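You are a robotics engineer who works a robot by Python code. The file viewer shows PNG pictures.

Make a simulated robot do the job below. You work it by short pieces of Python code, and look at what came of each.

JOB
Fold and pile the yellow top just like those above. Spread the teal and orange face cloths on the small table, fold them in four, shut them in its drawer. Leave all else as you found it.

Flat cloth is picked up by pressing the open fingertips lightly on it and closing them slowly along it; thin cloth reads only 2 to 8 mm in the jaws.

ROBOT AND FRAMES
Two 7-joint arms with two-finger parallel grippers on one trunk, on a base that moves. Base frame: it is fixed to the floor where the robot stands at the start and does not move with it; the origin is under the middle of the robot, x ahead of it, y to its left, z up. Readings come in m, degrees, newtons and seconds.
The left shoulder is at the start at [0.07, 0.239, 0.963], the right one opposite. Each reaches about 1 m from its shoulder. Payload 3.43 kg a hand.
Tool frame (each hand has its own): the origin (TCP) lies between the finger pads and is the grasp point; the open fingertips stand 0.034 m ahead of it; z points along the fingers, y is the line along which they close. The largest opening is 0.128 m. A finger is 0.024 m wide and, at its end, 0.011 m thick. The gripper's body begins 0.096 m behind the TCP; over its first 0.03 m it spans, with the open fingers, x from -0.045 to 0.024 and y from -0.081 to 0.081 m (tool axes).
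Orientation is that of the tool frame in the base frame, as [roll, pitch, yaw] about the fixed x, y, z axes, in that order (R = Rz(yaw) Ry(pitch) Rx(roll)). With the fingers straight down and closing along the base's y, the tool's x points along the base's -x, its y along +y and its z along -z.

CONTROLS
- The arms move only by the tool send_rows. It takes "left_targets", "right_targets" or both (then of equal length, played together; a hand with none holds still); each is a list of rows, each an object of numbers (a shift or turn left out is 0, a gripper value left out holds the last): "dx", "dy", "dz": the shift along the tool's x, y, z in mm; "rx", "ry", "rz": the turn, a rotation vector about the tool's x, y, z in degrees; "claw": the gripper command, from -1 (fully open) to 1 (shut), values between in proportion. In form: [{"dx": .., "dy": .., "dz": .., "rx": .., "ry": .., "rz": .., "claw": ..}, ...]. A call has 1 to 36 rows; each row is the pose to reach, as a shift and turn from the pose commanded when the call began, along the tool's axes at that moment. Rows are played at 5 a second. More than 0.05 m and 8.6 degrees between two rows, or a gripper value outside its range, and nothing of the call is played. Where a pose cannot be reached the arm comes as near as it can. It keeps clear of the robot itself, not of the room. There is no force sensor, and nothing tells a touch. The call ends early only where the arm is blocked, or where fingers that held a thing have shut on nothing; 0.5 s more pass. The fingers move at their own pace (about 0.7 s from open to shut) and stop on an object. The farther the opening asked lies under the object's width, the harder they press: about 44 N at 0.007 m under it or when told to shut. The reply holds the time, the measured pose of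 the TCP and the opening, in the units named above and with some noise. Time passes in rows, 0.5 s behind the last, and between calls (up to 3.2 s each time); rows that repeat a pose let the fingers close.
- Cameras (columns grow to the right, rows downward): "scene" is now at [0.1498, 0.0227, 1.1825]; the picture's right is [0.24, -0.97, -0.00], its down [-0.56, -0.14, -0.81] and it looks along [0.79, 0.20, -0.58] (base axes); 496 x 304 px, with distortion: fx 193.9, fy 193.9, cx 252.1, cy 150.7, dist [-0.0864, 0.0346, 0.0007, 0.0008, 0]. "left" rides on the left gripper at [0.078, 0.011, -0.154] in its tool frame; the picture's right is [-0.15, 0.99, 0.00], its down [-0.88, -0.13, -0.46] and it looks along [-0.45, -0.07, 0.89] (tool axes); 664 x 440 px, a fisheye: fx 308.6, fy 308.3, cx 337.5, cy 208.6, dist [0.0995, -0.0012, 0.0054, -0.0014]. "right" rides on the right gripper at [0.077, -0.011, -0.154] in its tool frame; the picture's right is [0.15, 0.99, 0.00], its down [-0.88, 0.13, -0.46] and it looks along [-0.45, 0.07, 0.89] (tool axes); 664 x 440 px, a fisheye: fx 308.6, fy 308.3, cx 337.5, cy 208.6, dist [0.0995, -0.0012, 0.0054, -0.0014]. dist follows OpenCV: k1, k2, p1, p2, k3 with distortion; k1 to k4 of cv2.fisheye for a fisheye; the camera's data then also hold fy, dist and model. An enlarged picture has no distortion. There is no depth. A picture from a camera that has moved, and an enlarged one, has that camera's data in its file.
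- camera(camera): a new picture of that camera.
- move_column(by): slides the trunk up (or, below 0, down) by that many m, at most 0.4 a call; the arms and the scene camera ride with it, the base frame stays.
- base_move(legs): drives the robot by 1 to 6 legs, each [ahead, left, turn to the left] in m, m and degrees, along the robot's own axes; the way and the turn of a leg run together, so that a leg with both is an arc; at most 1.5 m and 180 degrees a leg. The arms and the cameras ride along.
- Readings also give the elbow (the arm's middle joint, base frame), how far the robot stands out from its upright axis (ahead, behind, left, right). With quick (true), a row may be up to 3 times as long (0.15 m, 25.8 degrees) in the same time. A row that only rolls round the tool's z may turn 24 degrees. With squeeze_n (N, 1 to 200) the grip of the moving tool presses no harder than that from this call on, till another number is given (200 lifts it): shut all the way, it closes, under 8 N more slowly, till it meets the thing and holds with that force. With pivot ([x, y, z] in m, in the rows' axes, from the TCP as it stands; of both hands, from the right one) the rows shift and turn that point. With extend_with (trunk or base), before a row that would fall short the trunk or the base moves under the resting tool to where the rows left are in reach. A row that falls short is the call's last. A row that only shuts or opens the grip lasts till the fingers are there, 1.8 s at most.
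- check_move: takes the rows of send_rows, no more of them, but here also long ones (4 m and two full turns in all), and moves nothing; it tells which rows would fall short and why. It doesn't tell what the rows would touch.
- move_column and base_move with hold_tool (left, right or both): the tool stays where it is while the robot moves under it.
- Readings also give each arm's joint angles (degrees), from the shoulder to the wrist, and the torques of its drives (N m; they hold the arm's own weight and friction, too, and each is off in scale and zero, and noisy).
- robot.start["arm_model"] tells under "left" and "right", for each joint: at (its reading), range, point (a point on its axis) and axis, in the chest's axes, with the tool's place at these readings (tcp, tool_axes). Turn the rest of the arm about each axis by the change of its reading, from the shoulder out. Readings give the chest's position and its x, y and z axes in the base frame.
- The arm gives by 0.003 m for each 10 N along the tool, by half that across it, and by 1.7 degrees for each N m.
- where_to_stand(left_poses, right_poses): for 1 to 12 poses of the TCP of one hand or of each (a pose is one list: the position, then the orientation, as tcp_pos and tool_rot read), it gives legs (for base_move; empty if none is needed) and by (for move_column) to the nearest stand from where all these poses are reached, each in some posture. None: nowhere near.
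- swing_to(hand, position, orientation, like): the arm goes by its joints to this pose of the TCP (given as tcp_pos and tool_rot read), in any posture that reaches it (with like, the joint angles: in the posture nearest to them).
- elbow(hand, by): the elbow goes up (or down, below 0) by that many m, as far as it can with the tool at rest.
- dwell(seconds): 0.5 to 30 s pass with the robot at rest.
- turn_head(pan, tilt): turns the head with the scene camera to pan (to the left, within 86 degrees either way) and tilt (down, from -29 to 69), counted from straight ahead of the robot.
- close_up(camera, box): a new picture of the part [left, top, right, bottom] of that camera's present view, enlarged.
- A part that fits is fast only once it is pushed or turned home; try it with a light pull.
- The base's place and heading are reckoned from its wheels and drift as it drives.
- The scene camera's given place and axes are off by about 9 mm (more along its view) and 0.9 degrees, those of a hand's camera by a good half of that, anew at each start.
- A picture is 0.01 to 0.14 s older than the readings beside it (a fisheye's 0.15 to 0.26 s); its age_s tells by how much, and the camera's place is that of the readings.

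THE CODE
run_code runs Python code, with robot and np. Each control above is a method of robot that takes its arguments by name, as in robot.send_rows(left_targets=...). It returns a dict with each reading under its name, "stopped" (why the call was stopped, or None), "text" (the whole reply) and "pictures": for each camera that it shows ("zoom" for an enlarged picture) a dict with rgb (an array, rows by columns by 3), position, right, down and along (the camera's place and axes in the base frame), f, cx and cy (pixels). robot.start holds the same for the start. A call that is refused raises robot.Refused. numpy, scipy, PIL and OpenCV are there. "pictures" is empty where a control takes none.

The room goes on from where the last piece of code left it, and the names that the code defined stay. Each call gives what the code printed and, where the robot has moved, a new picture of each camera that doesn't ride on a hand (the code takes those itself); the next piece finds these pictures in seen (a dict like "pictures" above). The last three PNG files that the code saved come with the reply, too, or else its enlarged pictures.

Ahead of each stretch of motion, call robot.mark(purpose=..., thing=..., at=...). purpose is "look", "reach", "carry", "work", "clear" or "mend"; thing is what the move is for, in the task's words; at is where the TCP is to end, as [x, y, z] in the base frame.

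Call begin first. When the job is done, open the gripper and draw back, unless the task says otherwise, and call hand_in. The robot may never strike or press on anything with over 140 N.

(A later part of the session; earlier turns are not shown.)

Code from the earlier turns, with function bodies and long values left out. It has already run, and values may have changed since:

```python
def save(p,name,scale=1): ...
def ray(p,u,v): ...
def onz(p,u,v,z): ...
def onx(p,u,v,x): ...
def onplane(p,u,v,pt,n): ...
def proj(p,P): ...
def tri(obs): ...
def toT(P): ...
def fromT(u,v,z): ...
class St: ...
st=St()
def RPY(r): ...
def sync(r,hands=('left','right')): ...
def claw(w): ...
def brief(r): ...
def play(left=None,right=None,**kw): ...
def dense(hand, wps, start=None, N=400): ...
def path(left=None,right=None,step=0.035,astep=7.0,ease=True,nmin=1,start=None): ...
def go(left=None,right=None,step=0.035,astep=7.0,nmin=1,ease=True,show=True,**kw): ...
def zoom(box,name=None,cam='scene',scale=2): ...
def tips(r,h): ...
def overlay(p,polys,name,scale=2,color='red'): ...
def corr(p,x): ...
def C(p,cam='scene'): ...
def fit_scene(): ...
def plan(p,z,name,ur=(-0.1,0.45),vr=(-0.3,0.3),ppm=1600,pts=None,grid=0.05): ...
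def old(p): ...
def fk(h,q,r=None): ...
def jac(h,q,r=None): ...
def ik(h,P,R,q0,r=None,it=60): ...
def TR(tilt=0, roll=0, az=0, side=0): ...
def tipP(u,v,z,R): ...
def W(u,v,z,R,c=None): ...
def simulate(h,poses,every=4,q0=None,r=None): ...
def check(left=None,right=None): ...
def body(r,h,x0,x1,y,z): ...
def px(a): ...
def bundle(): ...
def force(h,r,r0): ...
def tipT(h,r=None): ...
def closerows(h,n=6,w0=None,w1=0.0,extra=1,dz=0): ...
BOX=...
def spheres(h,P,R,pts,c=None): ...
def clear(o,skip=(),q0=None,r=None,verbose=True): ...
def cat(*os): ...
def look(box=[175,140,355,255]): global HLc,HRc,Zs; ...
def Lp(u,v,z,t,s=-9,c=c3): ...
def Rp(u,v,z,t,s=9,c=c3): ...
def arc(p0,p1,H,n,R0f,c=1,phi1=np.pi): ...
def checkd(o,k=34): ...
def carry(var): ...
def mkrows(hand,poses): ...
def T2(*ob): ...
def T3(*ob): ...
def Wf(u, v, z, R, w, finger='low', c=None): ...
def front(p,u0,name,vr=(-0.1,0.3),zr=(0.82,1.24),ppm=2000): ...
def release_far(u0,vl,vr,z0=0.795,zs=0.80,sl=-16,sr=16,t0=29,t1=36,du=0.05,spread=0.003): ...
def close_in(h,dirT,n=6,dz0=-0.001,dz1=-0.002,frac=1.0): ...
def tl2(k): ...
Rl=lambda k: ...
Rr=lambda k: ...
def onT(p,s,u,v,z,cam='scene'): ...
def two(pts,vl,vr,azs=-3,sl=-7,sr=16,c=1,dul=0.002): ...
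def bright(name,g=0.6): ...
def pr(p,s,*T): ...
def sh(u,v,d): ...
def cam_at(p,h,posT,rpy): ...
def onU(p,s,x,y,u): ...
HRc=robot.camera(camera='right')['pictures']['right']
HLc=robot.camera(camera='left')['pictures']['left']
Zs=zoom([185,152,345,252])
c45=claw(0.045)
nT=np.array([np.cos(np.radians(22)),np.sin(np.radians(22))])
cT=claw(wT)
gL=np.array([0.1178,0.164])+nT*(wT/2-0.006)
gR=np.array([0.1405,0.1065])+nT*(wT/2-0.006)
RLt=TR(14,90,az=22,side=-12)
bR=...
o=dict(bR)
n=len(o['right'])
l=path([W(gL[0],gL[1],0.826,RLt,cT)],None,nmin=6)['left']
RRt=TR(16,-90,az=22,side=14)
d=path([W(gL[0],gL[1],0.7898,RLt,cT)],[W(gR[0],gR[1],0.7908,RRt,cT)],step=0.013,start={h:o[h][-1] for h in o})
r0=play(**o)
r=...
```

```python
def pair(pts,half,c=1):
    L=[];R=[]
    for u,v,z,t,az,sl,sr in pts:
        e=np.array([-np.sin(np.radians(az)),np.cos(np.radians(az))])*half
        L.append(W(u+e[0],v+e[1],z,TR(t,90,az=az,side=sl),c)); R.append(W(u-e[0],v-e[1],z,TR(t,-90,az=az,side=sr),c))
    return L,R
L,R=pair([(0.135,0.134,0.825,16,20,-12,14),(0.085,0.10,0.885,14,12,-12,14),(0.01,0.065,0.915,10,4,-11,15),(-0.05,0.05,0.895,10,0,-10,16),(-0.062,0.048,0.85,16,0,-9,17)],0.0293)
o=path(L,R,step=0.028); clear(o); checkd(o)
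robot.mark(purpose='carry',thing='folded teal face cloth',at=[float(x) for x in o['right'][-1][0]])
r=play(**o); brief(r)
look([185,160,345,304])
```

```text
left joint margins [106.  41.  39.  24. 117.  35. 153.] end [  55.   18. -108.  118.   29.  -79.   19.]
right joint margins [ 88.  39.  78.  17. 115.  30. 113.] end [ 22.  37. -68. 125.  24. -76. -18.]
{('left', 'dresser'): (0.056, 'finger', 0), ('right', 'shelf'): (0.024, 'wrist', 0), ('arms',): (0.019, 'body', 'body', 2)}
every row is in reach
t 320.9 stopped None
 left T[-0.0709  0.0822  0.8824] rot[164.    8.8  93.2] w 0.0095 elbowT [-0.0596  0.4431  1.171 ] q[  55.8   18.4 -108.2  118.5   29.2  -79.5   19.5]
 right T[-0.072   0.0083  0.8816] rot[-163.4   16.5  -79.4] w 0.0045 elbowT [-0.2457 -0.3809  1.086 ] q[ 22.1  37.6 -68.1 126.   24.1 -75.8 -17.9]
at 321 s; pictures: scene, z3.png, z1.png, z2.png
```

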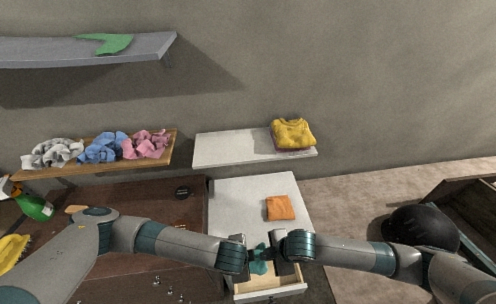

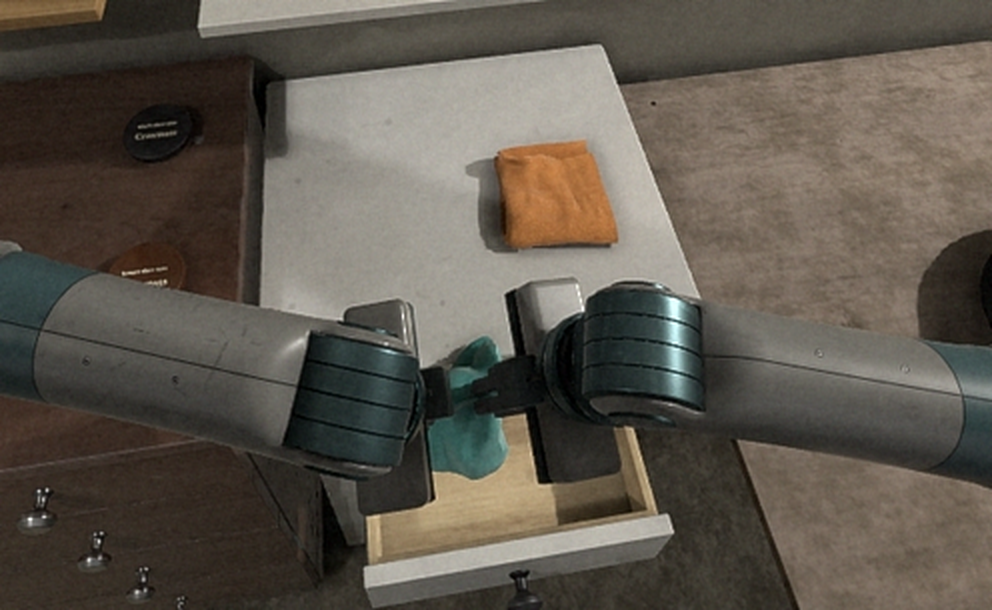

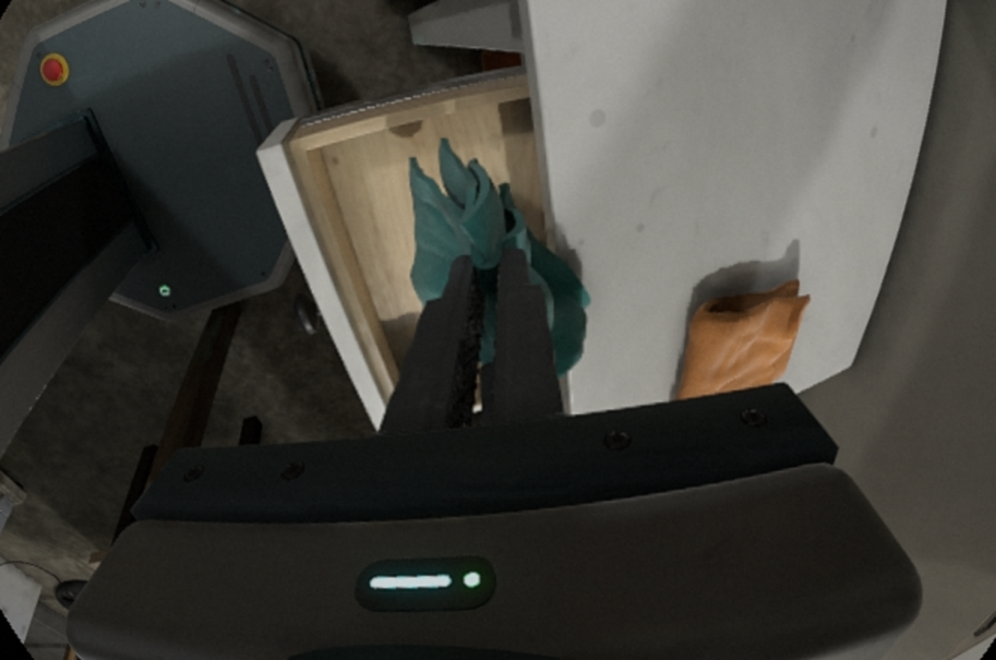

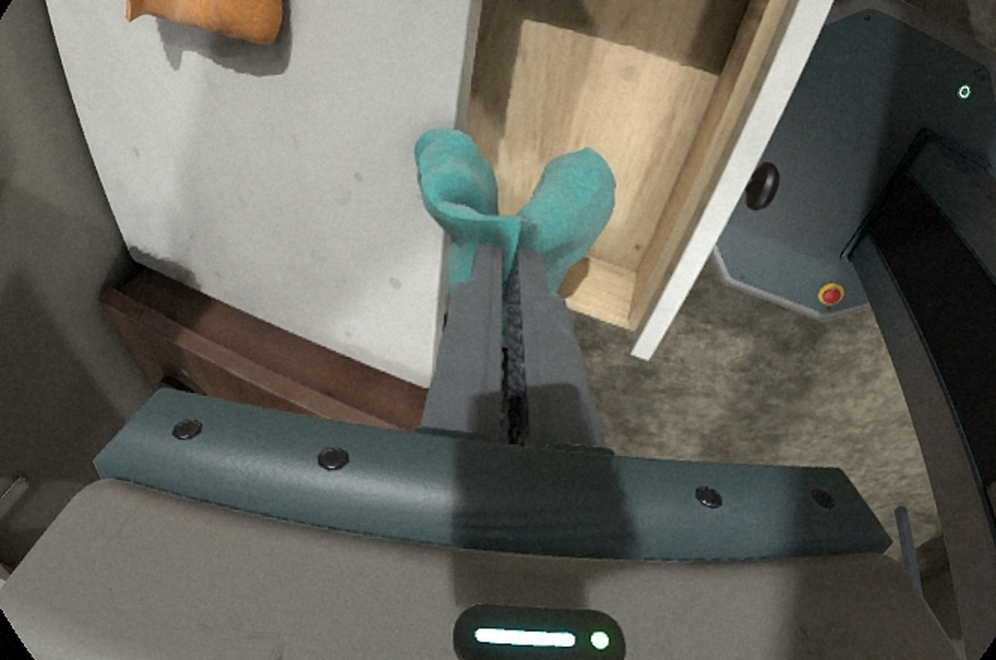

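```python
zl=zoom([250,75,420,265],'p1.png',cam='left',scale=1.3); bright('p1.png',0.7)
zr=zoom([260,65,430,235],'p2.png',cam='right',scale=1.3)
Zq=zoom([235,232,290,285],'p3.png',scale=2.5); bright('p3.png',0.7)
```

```text
at 321 s; pictures: p1.png, p2.png, p3.png
```

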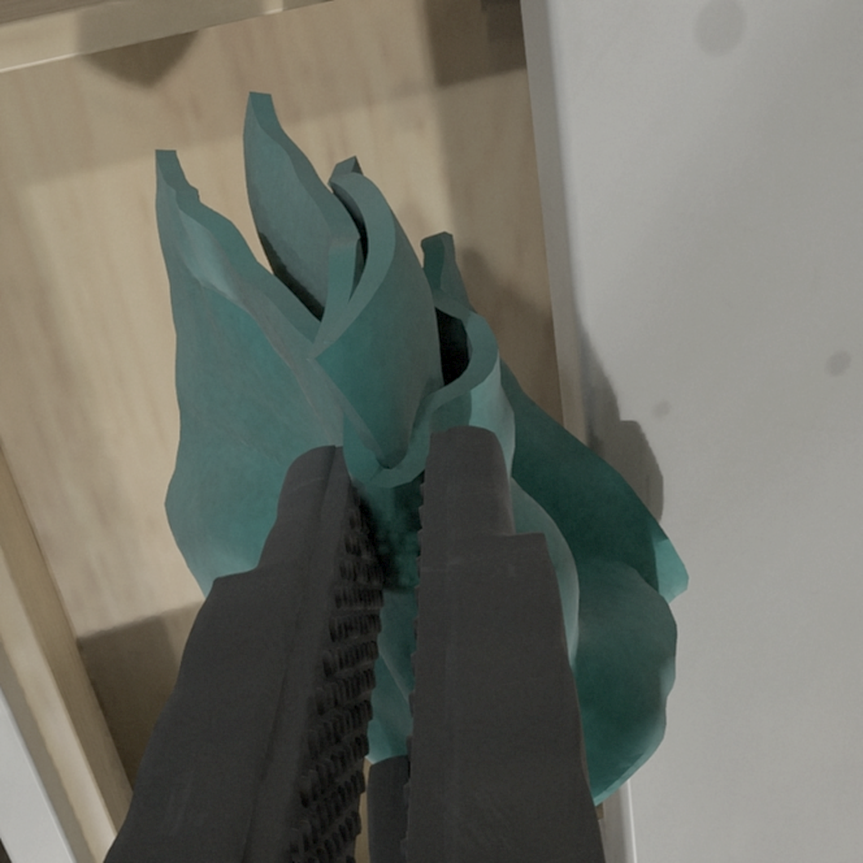

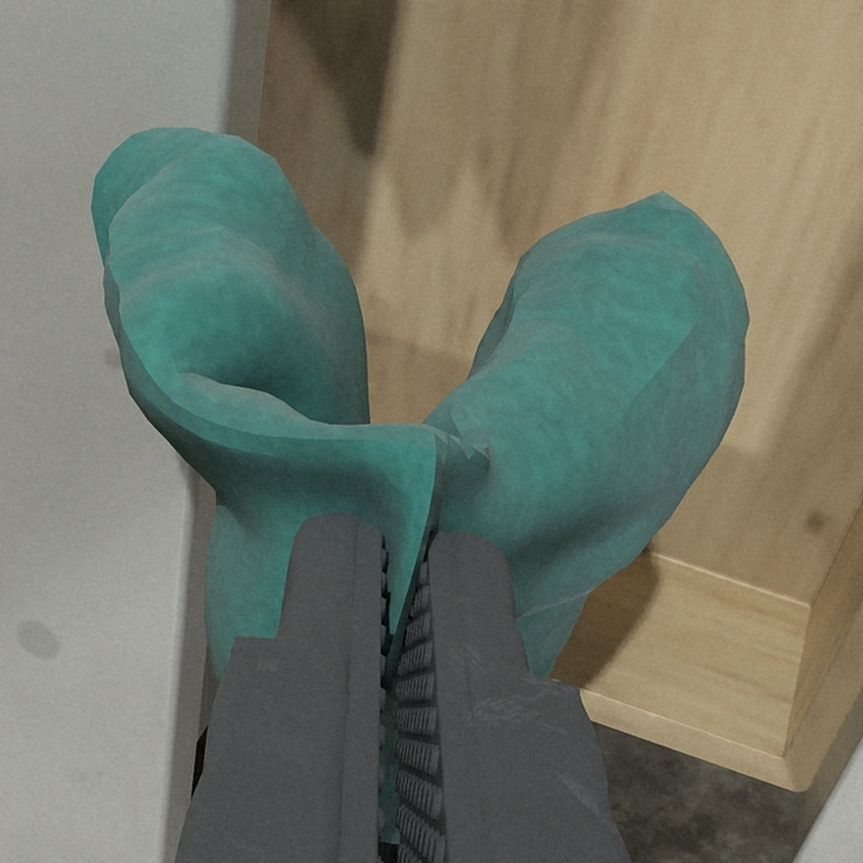

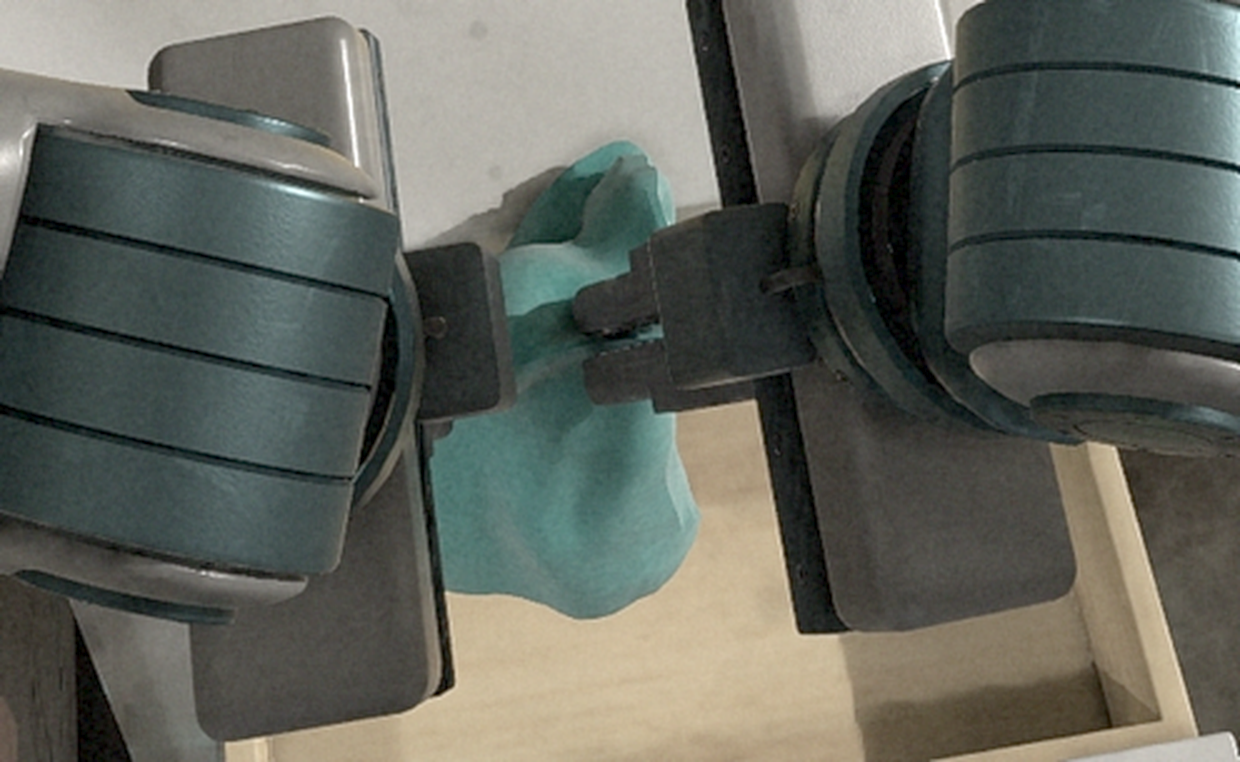

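```python
ZL=C(zl,'left');ZR=C(zr,'right');ZQ=C(Zq)
print('near tube end',T3((ZR,1.3,662,192),(ZQ,2.5,697,515)))
print('near bulge',T3((ZR,1.3,745,350),(ZQ,2.5,590,617)),T3((ZL,1.3,166,505),(ZQ,2.5,590,617)))
print('far tube end',T3((ZL,1.3,688,590),(ZQ,2.5,620,141)))
for z in (0.735,0.745): print([onT(zl,1.3,x,y,z,'left') for x,y in [(165,150),(258,93),(350,158),(440,235)]])
print(tipT('left'),tipT('right'))
```

```text
near tube end (array([-0.077 , -0.0045,  0.7445]), [0.0011, 0.0011])
near bulge (array([-0.0971,  0.0288,  0.7287]), [0.0024, 0.0024]) (array([-0.099 ,  0.031 ,  0.7437]), [0.0005, 0.0005])
far tube end (array([0.0091, 0.0031, 0.7978]), [0.0004, 0.0004])
[array([-0.0775,  0.108 ,  0.735 ]), array([-0.0556,  0.115 ,  0.735 ]), array([-0.0388,  0.0974,  0.735 ]), array([-0.0212,  0.0754,  0.735 ])]
[array([-0.078 ,  0.1107,  0.745 ]), array([-0.0569,  0.1174,  0.745 ]), array([-0.0406,  0.1004,  0.745 ]), array([-0.0237,  0.0791,  0.745 ])]
[-0.0617  0.0768  0.8501] [-0.0631  0.0184  0.8504]
at 321 s; pictures: none, as the robot has not moved
```

```python
BOX['dwall']=((-0.151,-0.138,0.65),(-0.1427,0.138,0.723))
L,R=pair([(-0.09,0.047,0.848,10,0,-9,17),(-0.094,0.046,0.818,12,0,-9,17),(-0.078,0.046,0.79,24,0,-9,17),(-0.032,0.046,0.78,40,0,-9,17)],0.0293)
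o=path(L,R,step=0.02,astep=5); print(len(o['left'])); clear(o); checkd(o)
L,R=pair([(-0.034,0.046,0.767,40,0,-9,17),(-0.06,0.046,0.753,37,0,-9,17),(-0.088,0.046,0.728,28,0,-9,17),(-0.103,0.046,0.70,15,0,-9,17),(-0.105,0.046,0.677,9,0,-9,17)],0.0293)
o2=path(L,R,step=0.015,astep=5,start={h:o[h][-1] for h in o}); print(len(o2['left'])); clear(cat(o,o2)); checkd(cat(o,o2))
```

```text
10
left joint margins [111.  38.  29.  25. 130.  33. 145.] end [  45.   15. -118.  106.   -6.  -82.   27.]
right joint margins [ 75.  58.  76.  18. 135.  37. 154.] end [  9.  35. -69. 113. -15. -54. -13.]
{('arms',): (0.02, 'body', 'body', 9)}
every row is in reach
11
left joint margins [109.  37.  28.  25. 130.  33. 144.] end [  45.   14. -116.   93.   26.  -59.   17.]
right joint margins [ 73.  56.  72.  18. 135.  37. 151.] end [ 17.  33. -75. 100.  24. -54. -21.]
{('left', 'table'): (0.054, 'body', 20), ('left', 'dfront'): (0.012, 'finger', 18), ('left', 'dwall'): (0.007, 'finger', 20), ('left', 'dL'): (0.027, 'finger', 20), ('right', 'table'): (0.051, 'body', 20), ('right', 'dfront'): (0.012, 'finger', 20), ('right', 'dwall'): (0.007, 'finger', 20), ('arms',): (0.02, 'body', 'body', 20)}
every row is in reach
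at 321 s; pictures: scene
```

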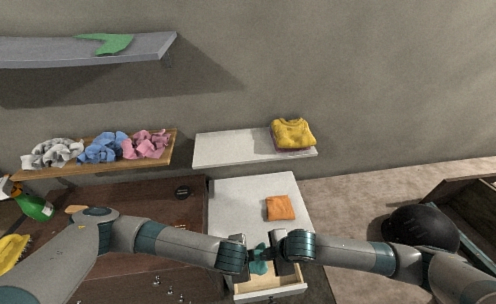

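```python
robot.mark(purpose='carry',thing='folded teal face cloth, into the drawer',at=[float(x) for x in o2['right'][-1][0]])
r=play(**o); brief(r)
look([205,215,325,304])
```

```text
t 323.4 stopped None
 left T[-0.0539  0.08    0.8061] rot[139.9   6.8  89.8] w 0.0092 elbowT [-0.1102  0.4188  1.105 ] q[  45.1   14.9 -117.4  106.3   -6.3  -82.5   26.4]
 right T[-0.0546  0.0076  0.8057] rot[-138.7   13.1  -73.1] w 0.0042 elbowT [-0.3278 -0.3671  1.052 ] q[  8.3  35.4 -68.9 113.2 -15.3 -54.5 -13.3]
at 324 s; pictures: scene, z3.png, z1.png, z2.png
```

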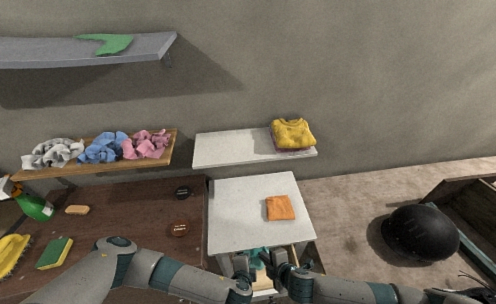

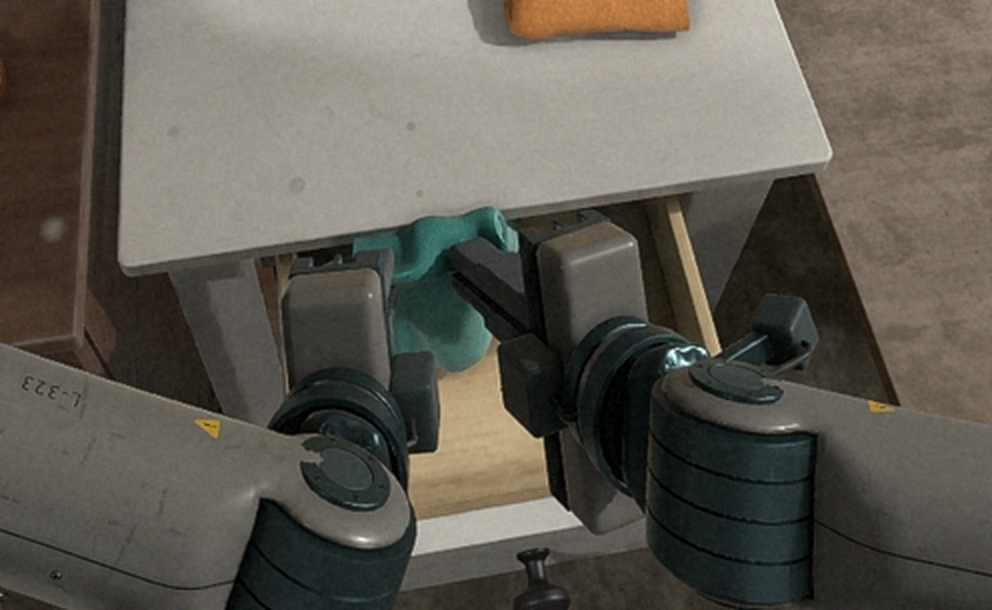

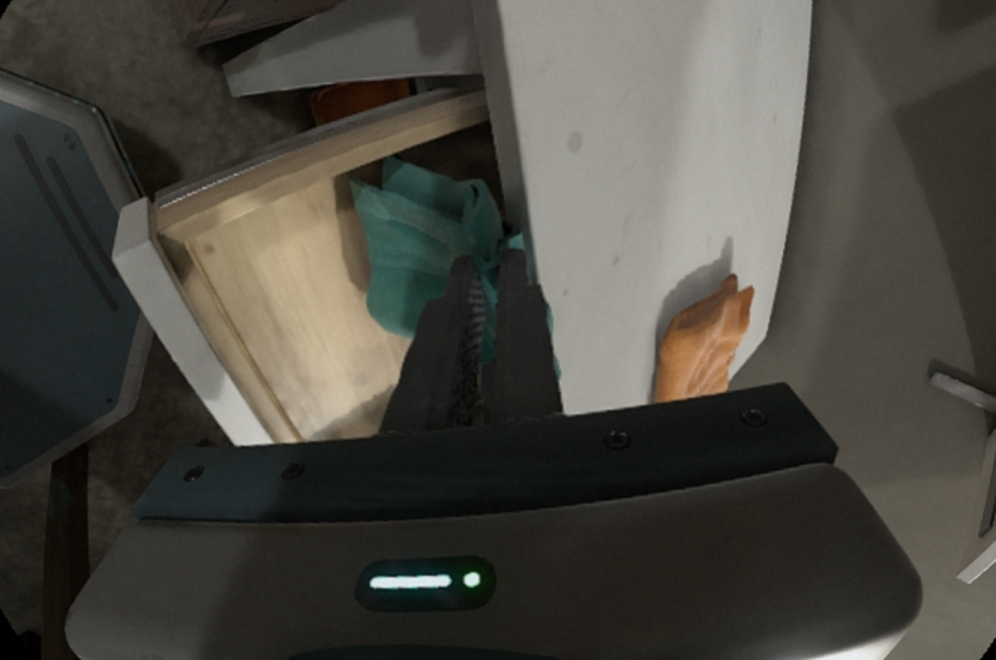

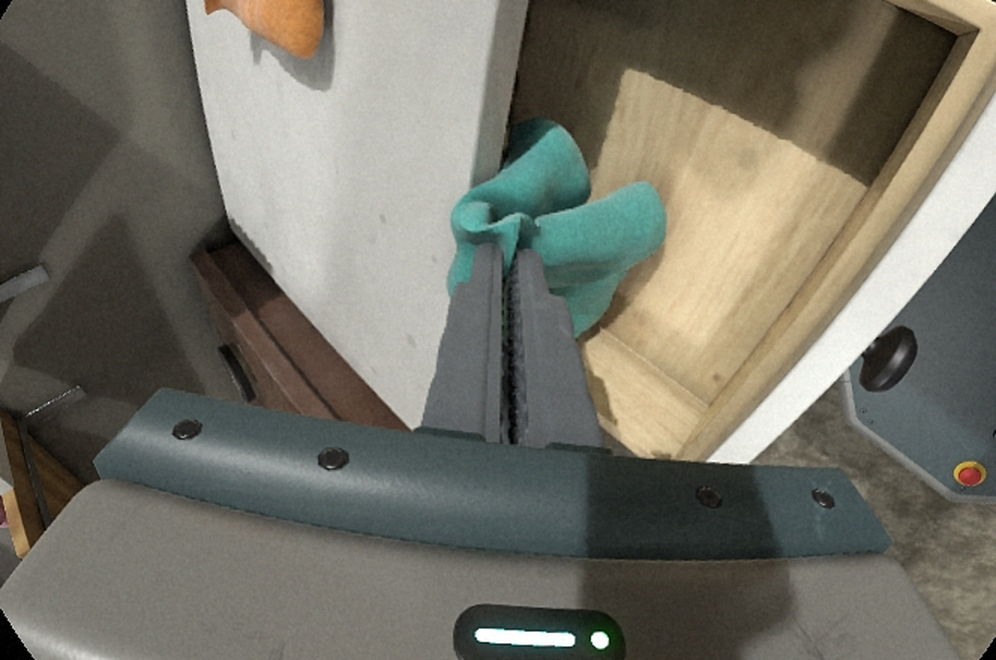

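```python
zl=zoom([215,85,385,255],'p1.png',cam='left',scale=1.3); bright('p1.png',0.6)
zr=zoom([285,65,455,235],'p2.png',cam='right',scale=1.3); bright('p2.png',0.8)
print('near tube end',T3((C(HRc,'right'),1.5,655,190),(C(Zs),2,487,345)),T3((C(HRc,'right'),1.5,664,235),(C(Zs),2,455,370)),T3((C(HLc,'left'),1.5,372,315),(C(Zs),2,455,370)))
for z in (0.662,0.672,0.682): print(z,[onT(HLc,1.5,x,y,z,'left') for x,y in [(350,181),(386,158),(368,300)]],[onT(HRc,1.5,x,y,z,'right') for x,y in [(650,183),(665,235),(540,119)]])
```

```text
near tube end (array([-0.0465,  0.0045,  0.6681]), [0.0016, 0.0016]) (array([-0.0592,  0.0285,  0.6655]), [0.0003, 0.0003]) (array([-0.0646,  0.0299,  0.6879]), [0.0002, 0.0002])
0.662 [array([-0.0413,  0.1054,  0.662 ]), array([-0.0144,  0.1105,  0.662 ]), array([-0.056 ,  0.0256,  0.662 ])] [array([-0.0384,  0.005 ,  0.662 ]), array([-0.0592,  0.0301,  0.662 ]), array([ 0.0481, -0.0001,  0.662 ])]
0.672 [array([-0.0448,  0.1082,  0.672 ]), array([-0.0188,  0.1131,  0.672 ]), array([-0.0588,  0.0314,  0.672 ])] [array([-0.0419,  0.0004,  0.672 ]), array([-0.0619,  0.0245,  0.672 ]), array([ 0.041 , -0.0045,  0.672 ])]
0.682 [array([-0.0482,  0.1111,  0.682 ]), array([-0.0232,  0.1158,  0.682 ]), array([-0.0617,  0.0373,  0.682 ])] [array([-0.0455, -0.0042,  0.682 ]), array([-0.0646,  0.0188,  0.682 ]), array([ 0.0339, -0.0089,  0.682 ])]
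at 324 s; pictures: p1.png, p2.png
```

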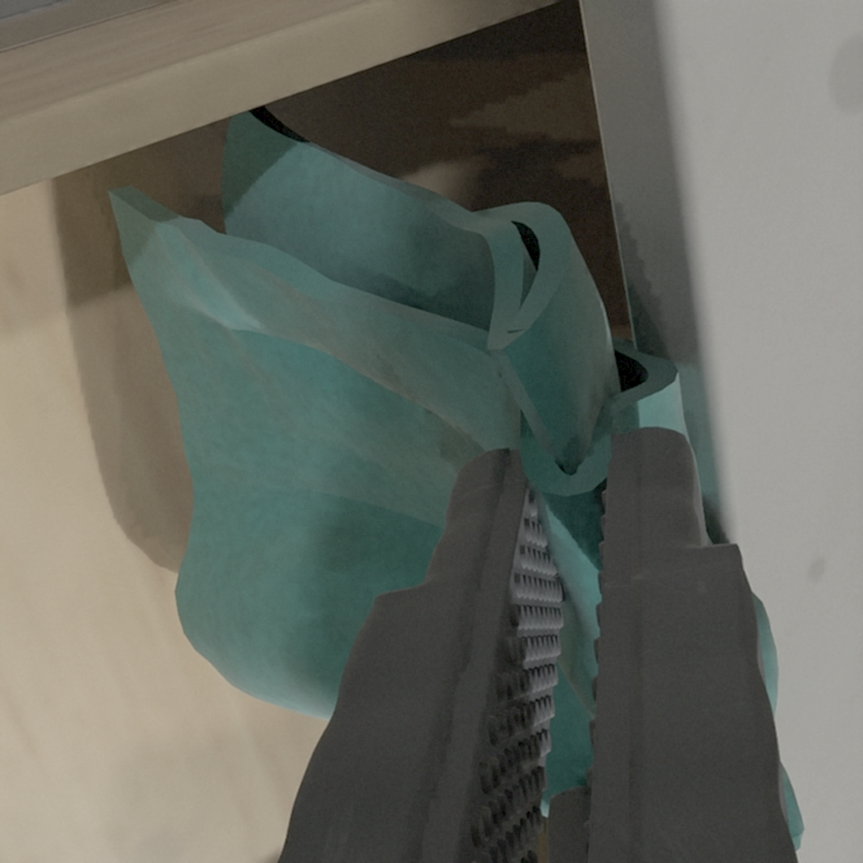

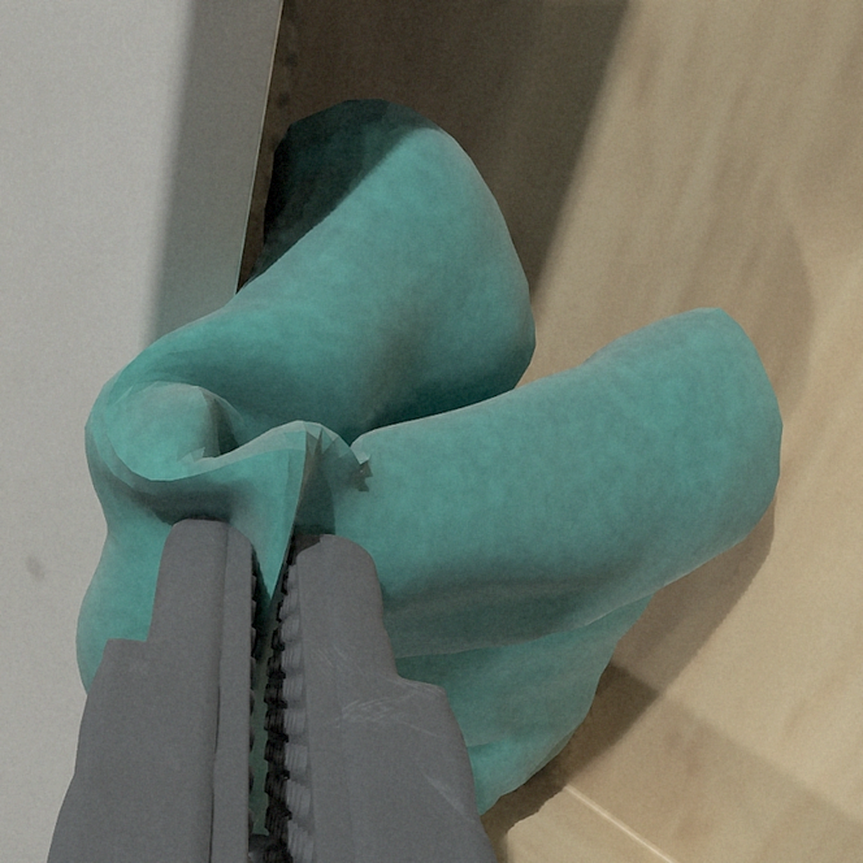

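```python
L,R=pair([(-0.042,0.046,0.770,40,0,-9,17),(-0.075,0.046,0.765,38,0,-9,17),(-0.10,0.046,0.755,33,0,-9,17),(-0.121,0.046,0.740,26,0,-9,17)],0.0293)
o=path(L,R,step=0.017,astep=5); clear(o); checkd(o)
r=play(**o); brief(r)
look([205,215,325,304])
```

```text
left joint margins [107.  38.  28.  36. 156.  31. 144.] end [  41.   15. -117.  107.    3.  -79.   26.]
right joint margins [ 71.  58.  75.  29. 147.  57. 158.] end [  6.  36. -72. 114.  -4. -58. -14.]
{('left', 'dfront'): (0.025, 'finger', 7), ('left', 'dwall'): (0.047, 'finger', 7), ('left', 'dL'): (0.056, 'finger', 7), ('right', 'dfront'): (0.023, 'finger', 7), ('right', 'dwall'): (0.045, 'finger', 7), ('arms',): (0.02, 'body', 'body', 7)}
every row is in reach
t 326.4 stopped None
 left T[-0.1354  0.0801  0.7704] rot[153.4   8.2  91.6] w 0.0092 elbowT [-0.1313  0.4188  1.087 ] q[  41.4   15.  -117.9  107.7    2.2  -79.4   27.1]
 right T[-0.136   0.0077  0.7704] rot[-152.7   15.5  -76.7] w 0.0042 elbowT [-0.3395 -0.374   1.055 ] q[  6.8  36.6 -72.9 114.7  -5.4 -58.1 -12.6]
at 326 s; pictures: scene, z3.png, z1.png, z2.png
```

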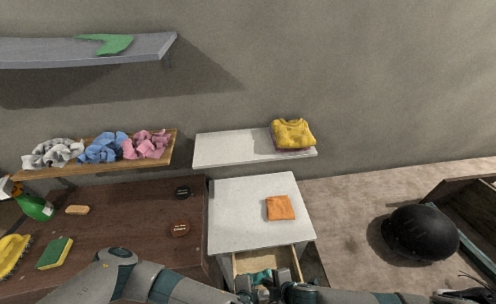

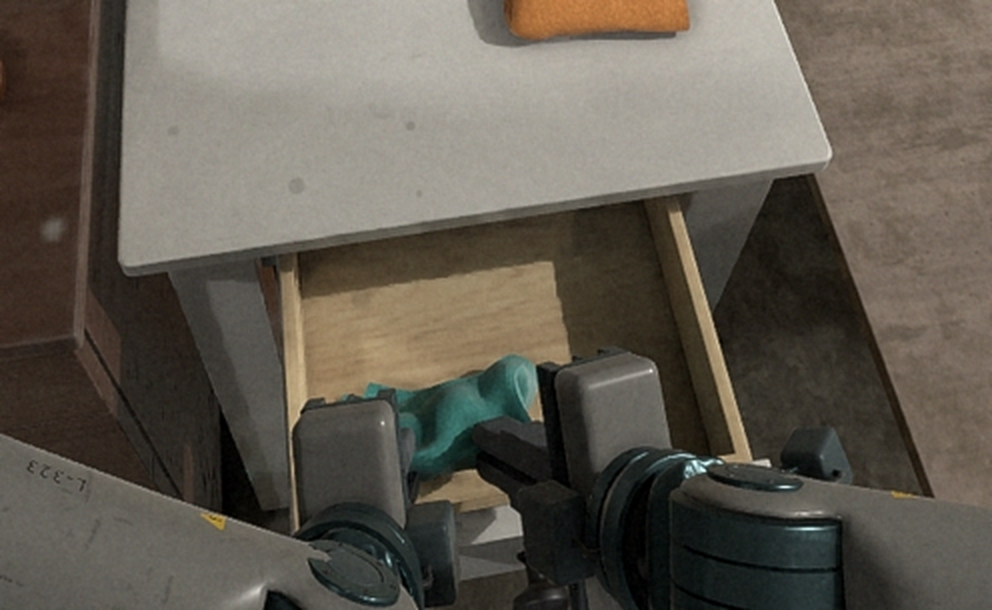

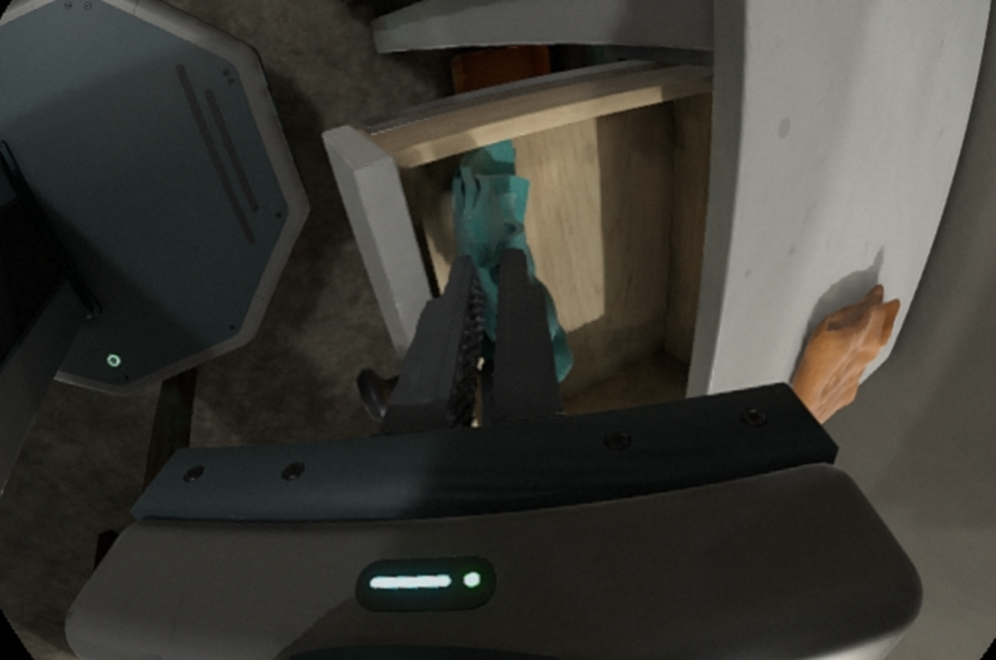

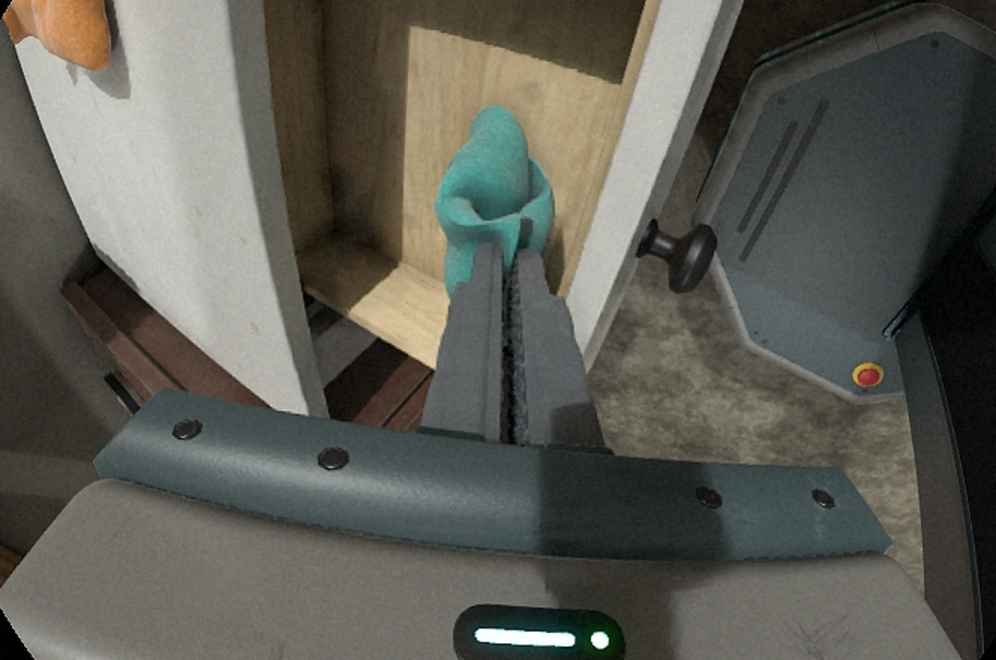

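```python
zl=zoom([260,80,420,260],'p1.png',cam='left',scale=1.3); bright('p1.png',0.6)
zr=zoom([265,55,405,205],'p2.png',cam='right',scale=1.3); bright('p2.png',0.8)
Zq=zoom([238,258,284,292],'p3.png',scale=3); bright('p3.png',0.7)
print([onT(HLc,1.5,x,y,0.662,'left') for x,y in [(512,141),(528,180),(462,165)]],[onT(HRc,1.5,x,y,0.662,'right') for x,y in [(497,107),(520,130),(535,160)]])
print('back wall',onT(HRc,1.5,330,150,0.659,'right'),onT(HLc,1.5,668,250,0.659,'left'))
```

```text
[array([-0.0631,  0.109 ,  0.662 ]), array([-0.0561,  0.082 ,  0.662 ]), array([-0.0969,  0.1036,  0.662 ])] [array([-0.0667, -0.0202,  0.662 ]), array([-0.0826, -0.0117,  0.662 ]), array([-0.0947,  0.0022,  0.662 ])]
back wall [0.0706 0.051  0.659 ] [ 0.0701 -0.0163  0.659 ]
at 326 s; pictures: p1.png, p2.png, p3.png
```

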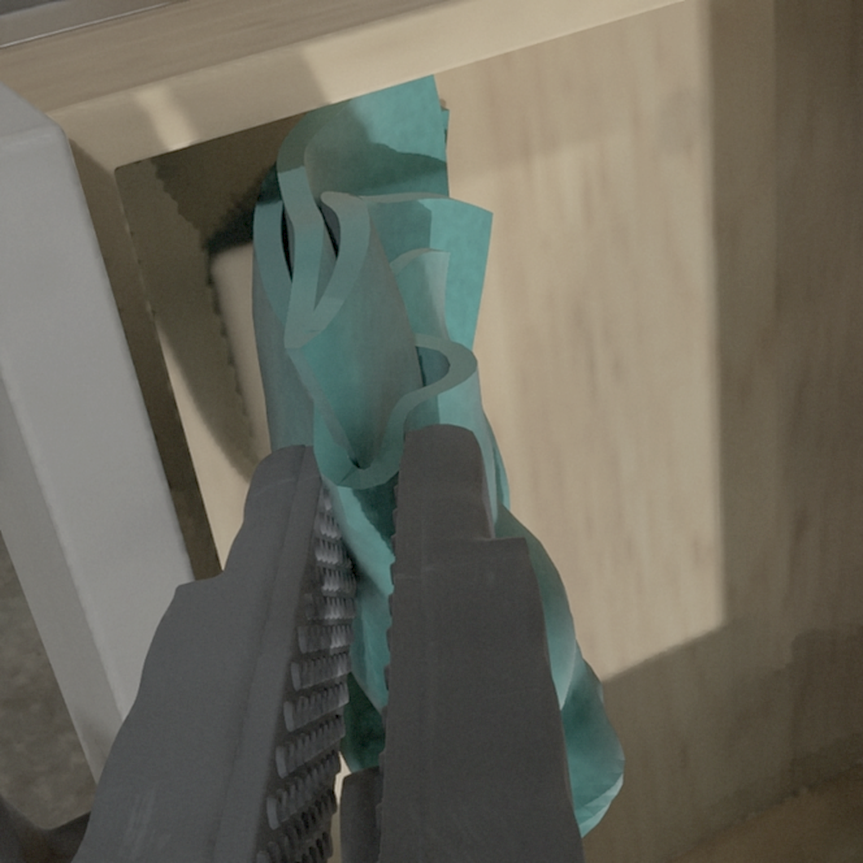

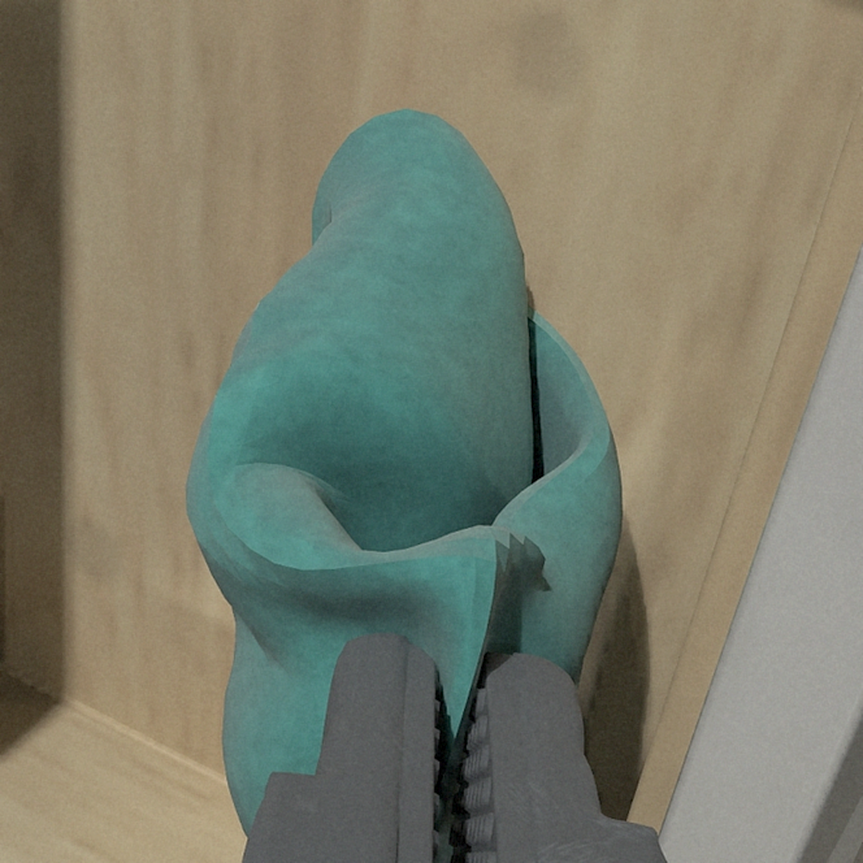

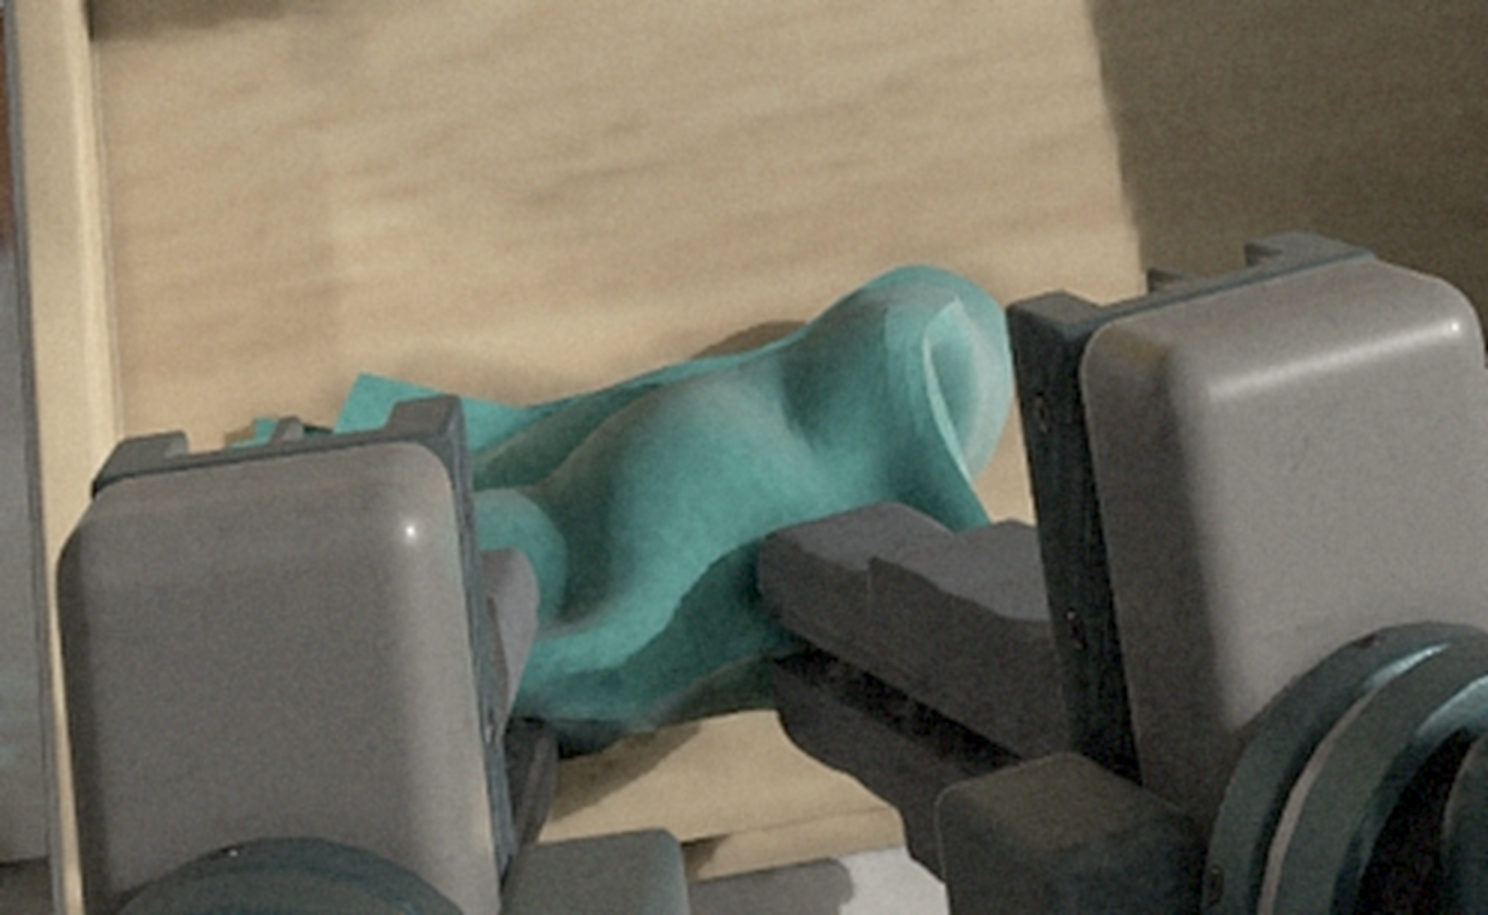

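```python
L,R=pair([(-0.116,0.046,0.775,10,0,-9,17),(-0.118,0.046,0.80,-6,0,-9,17),(-0.124,0.046,0.798,-16,0,-9,17)],0.0293)
o=path(L,R,step=0.02,astep=7); clear(o); checkd(o)
robot.mark(purpose='mend',thing='folded teal face cloth, into the drawer',at=[float(x) for x in o['right'][-1][0]])
r=play(**o); brief(r)
look([205,215,325,304])
```

```text
left joint margins [109.  39.  31.  33.  96.  37. 147.] end [  56.   17. -106.  100.   68.  -64.   -2.]
right joint margins [ 76.  57.  74.  26. 104.  37. 147.] end [ 28.  34. -69. 108.  60. -78. -25.]
{('left', 'dfront'): (0.035, 'finger', 0), ('left', 'dwall'): (0.057, 'finger', 0), ('right', 'dfront'): (0.034, 'finger', 0), ('right', 'dwall'): (0.056, 'finger', 0), ('arms',): (0.02, 'body', 'body', 7)}
every row is in reach
t 329.6 stopped None
 left T[-0.1152  0.0811  0.8301] rot[-164.2    8.8   98. ] w 0.0090 elbowT [-0.0601  0.4382  1.168 ] q[  55.2   17.8 -105.7  101.5   66.8  -64.5   -0.7]
 right T[-0.1157  0.0075  0.8298] rot[163.2  16.9 -89.4] w 0.0042 elbowT [-0.2117 -0.3612  1.091 ] q[ 27.4  34.6 -68.8 108.8  59.5 -77.5 -24.6]
at 330 s; pictures: scene, z3.png, z1.png, z2.png
```

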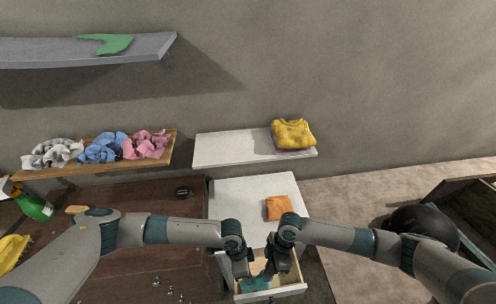

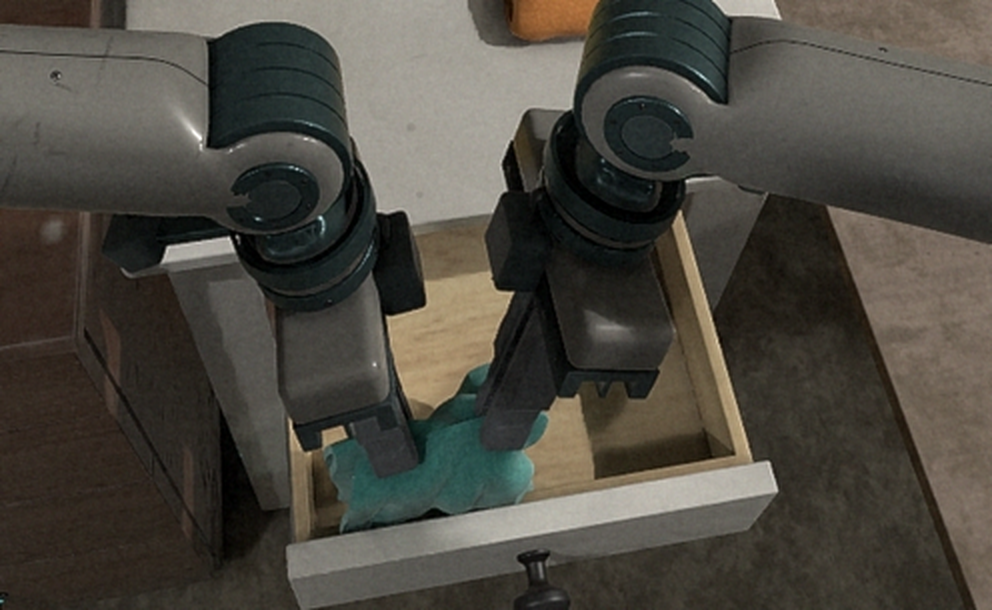

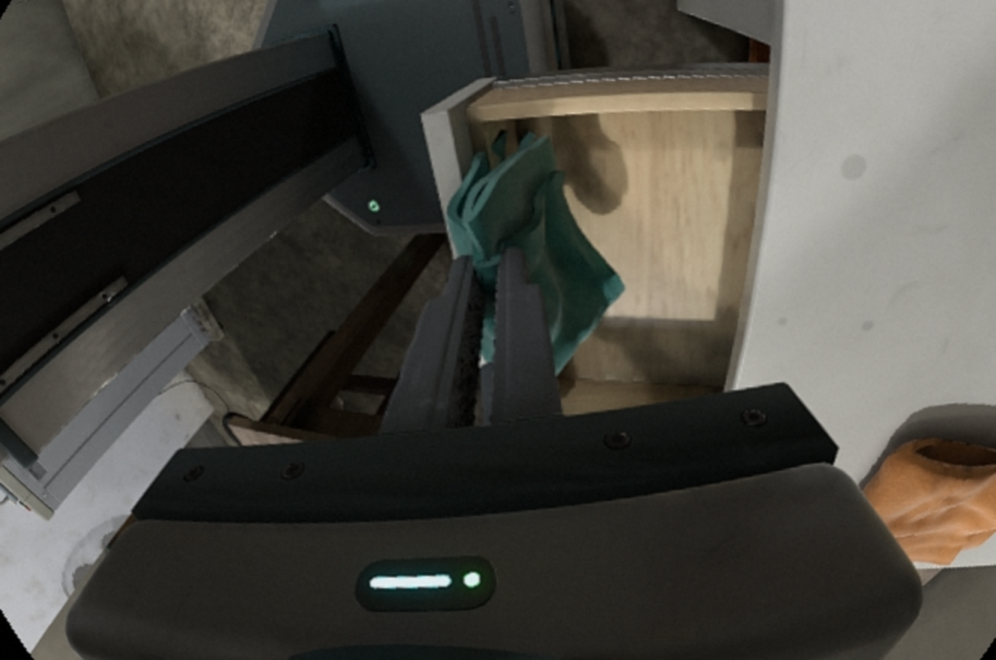

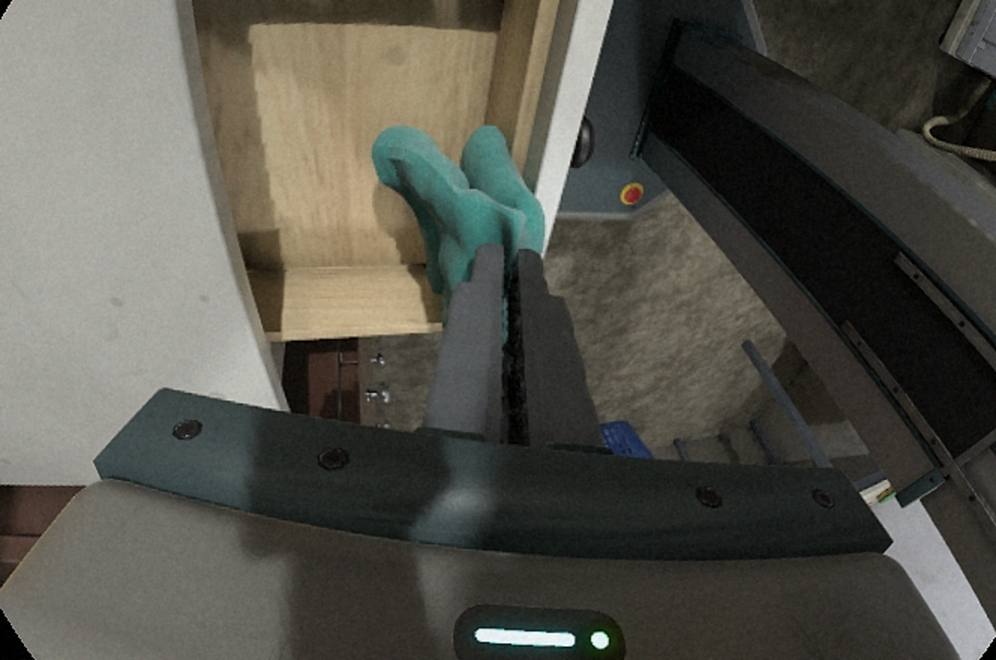

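```python
HL=C(HLc,'left');HR=C(HRc,'right')
zl=zoom([280,70,440,260],'p1.png',cam='left',scale=1.3); bright('p1.png',0.6)
zr=zoom([230,65,380,215],'p2.png',cam='right',scale=1.3); bright('p2.png',0.8)
print('far tube end',T3((HL,1.5,623,288),(HR,1.5,374,160)),T3((HL,1.5,623,288),(C(Zs),2,480,367)))
for z in (0.675,0.685): print(z,[onT(HLc,1.5,x,y,z,'left') for x,y in [(562,173),(549,139),(503,132),(623,288)]],[onT(HRc,1.5,x,y,z,'right') for x,y in [(395,127),(487,127)]])
```

```text
far tube end (array([-0.0717,  0.0103,  0.7086]), [0.0001, 0.0001]) (array([-0.0718,  0.0154,  0.7158]), [0.0004, 0.0004])
0.675 [array([-0.1117,  0.0784,  0.675 ]), array([-0.1178,  0.1019,  0.675 ]), array([-0.1474,  0.1088,  0.675 ]), array([-0.0735, -0.0125,  0.675 ])] [array([-0.0843,  0.0053,  0.675 ]), array([-0.1408,  0.0038,  0.675 ])]
0.685 [array([-0.1099,  0.082 ,  0.685 ]), array([-0.1158,  0.1047,  0.685 ]), array([-0.1444,  0.1114,  0.685 ]), array([-0.073 , -0.0057,  0.685 ])] [array([-0.0839,  0.001 ,  0.685 ]), array([-0.1382, -0.0004,  0.685 ])]
at 330 s; pictures: p1.png, p2.png
```

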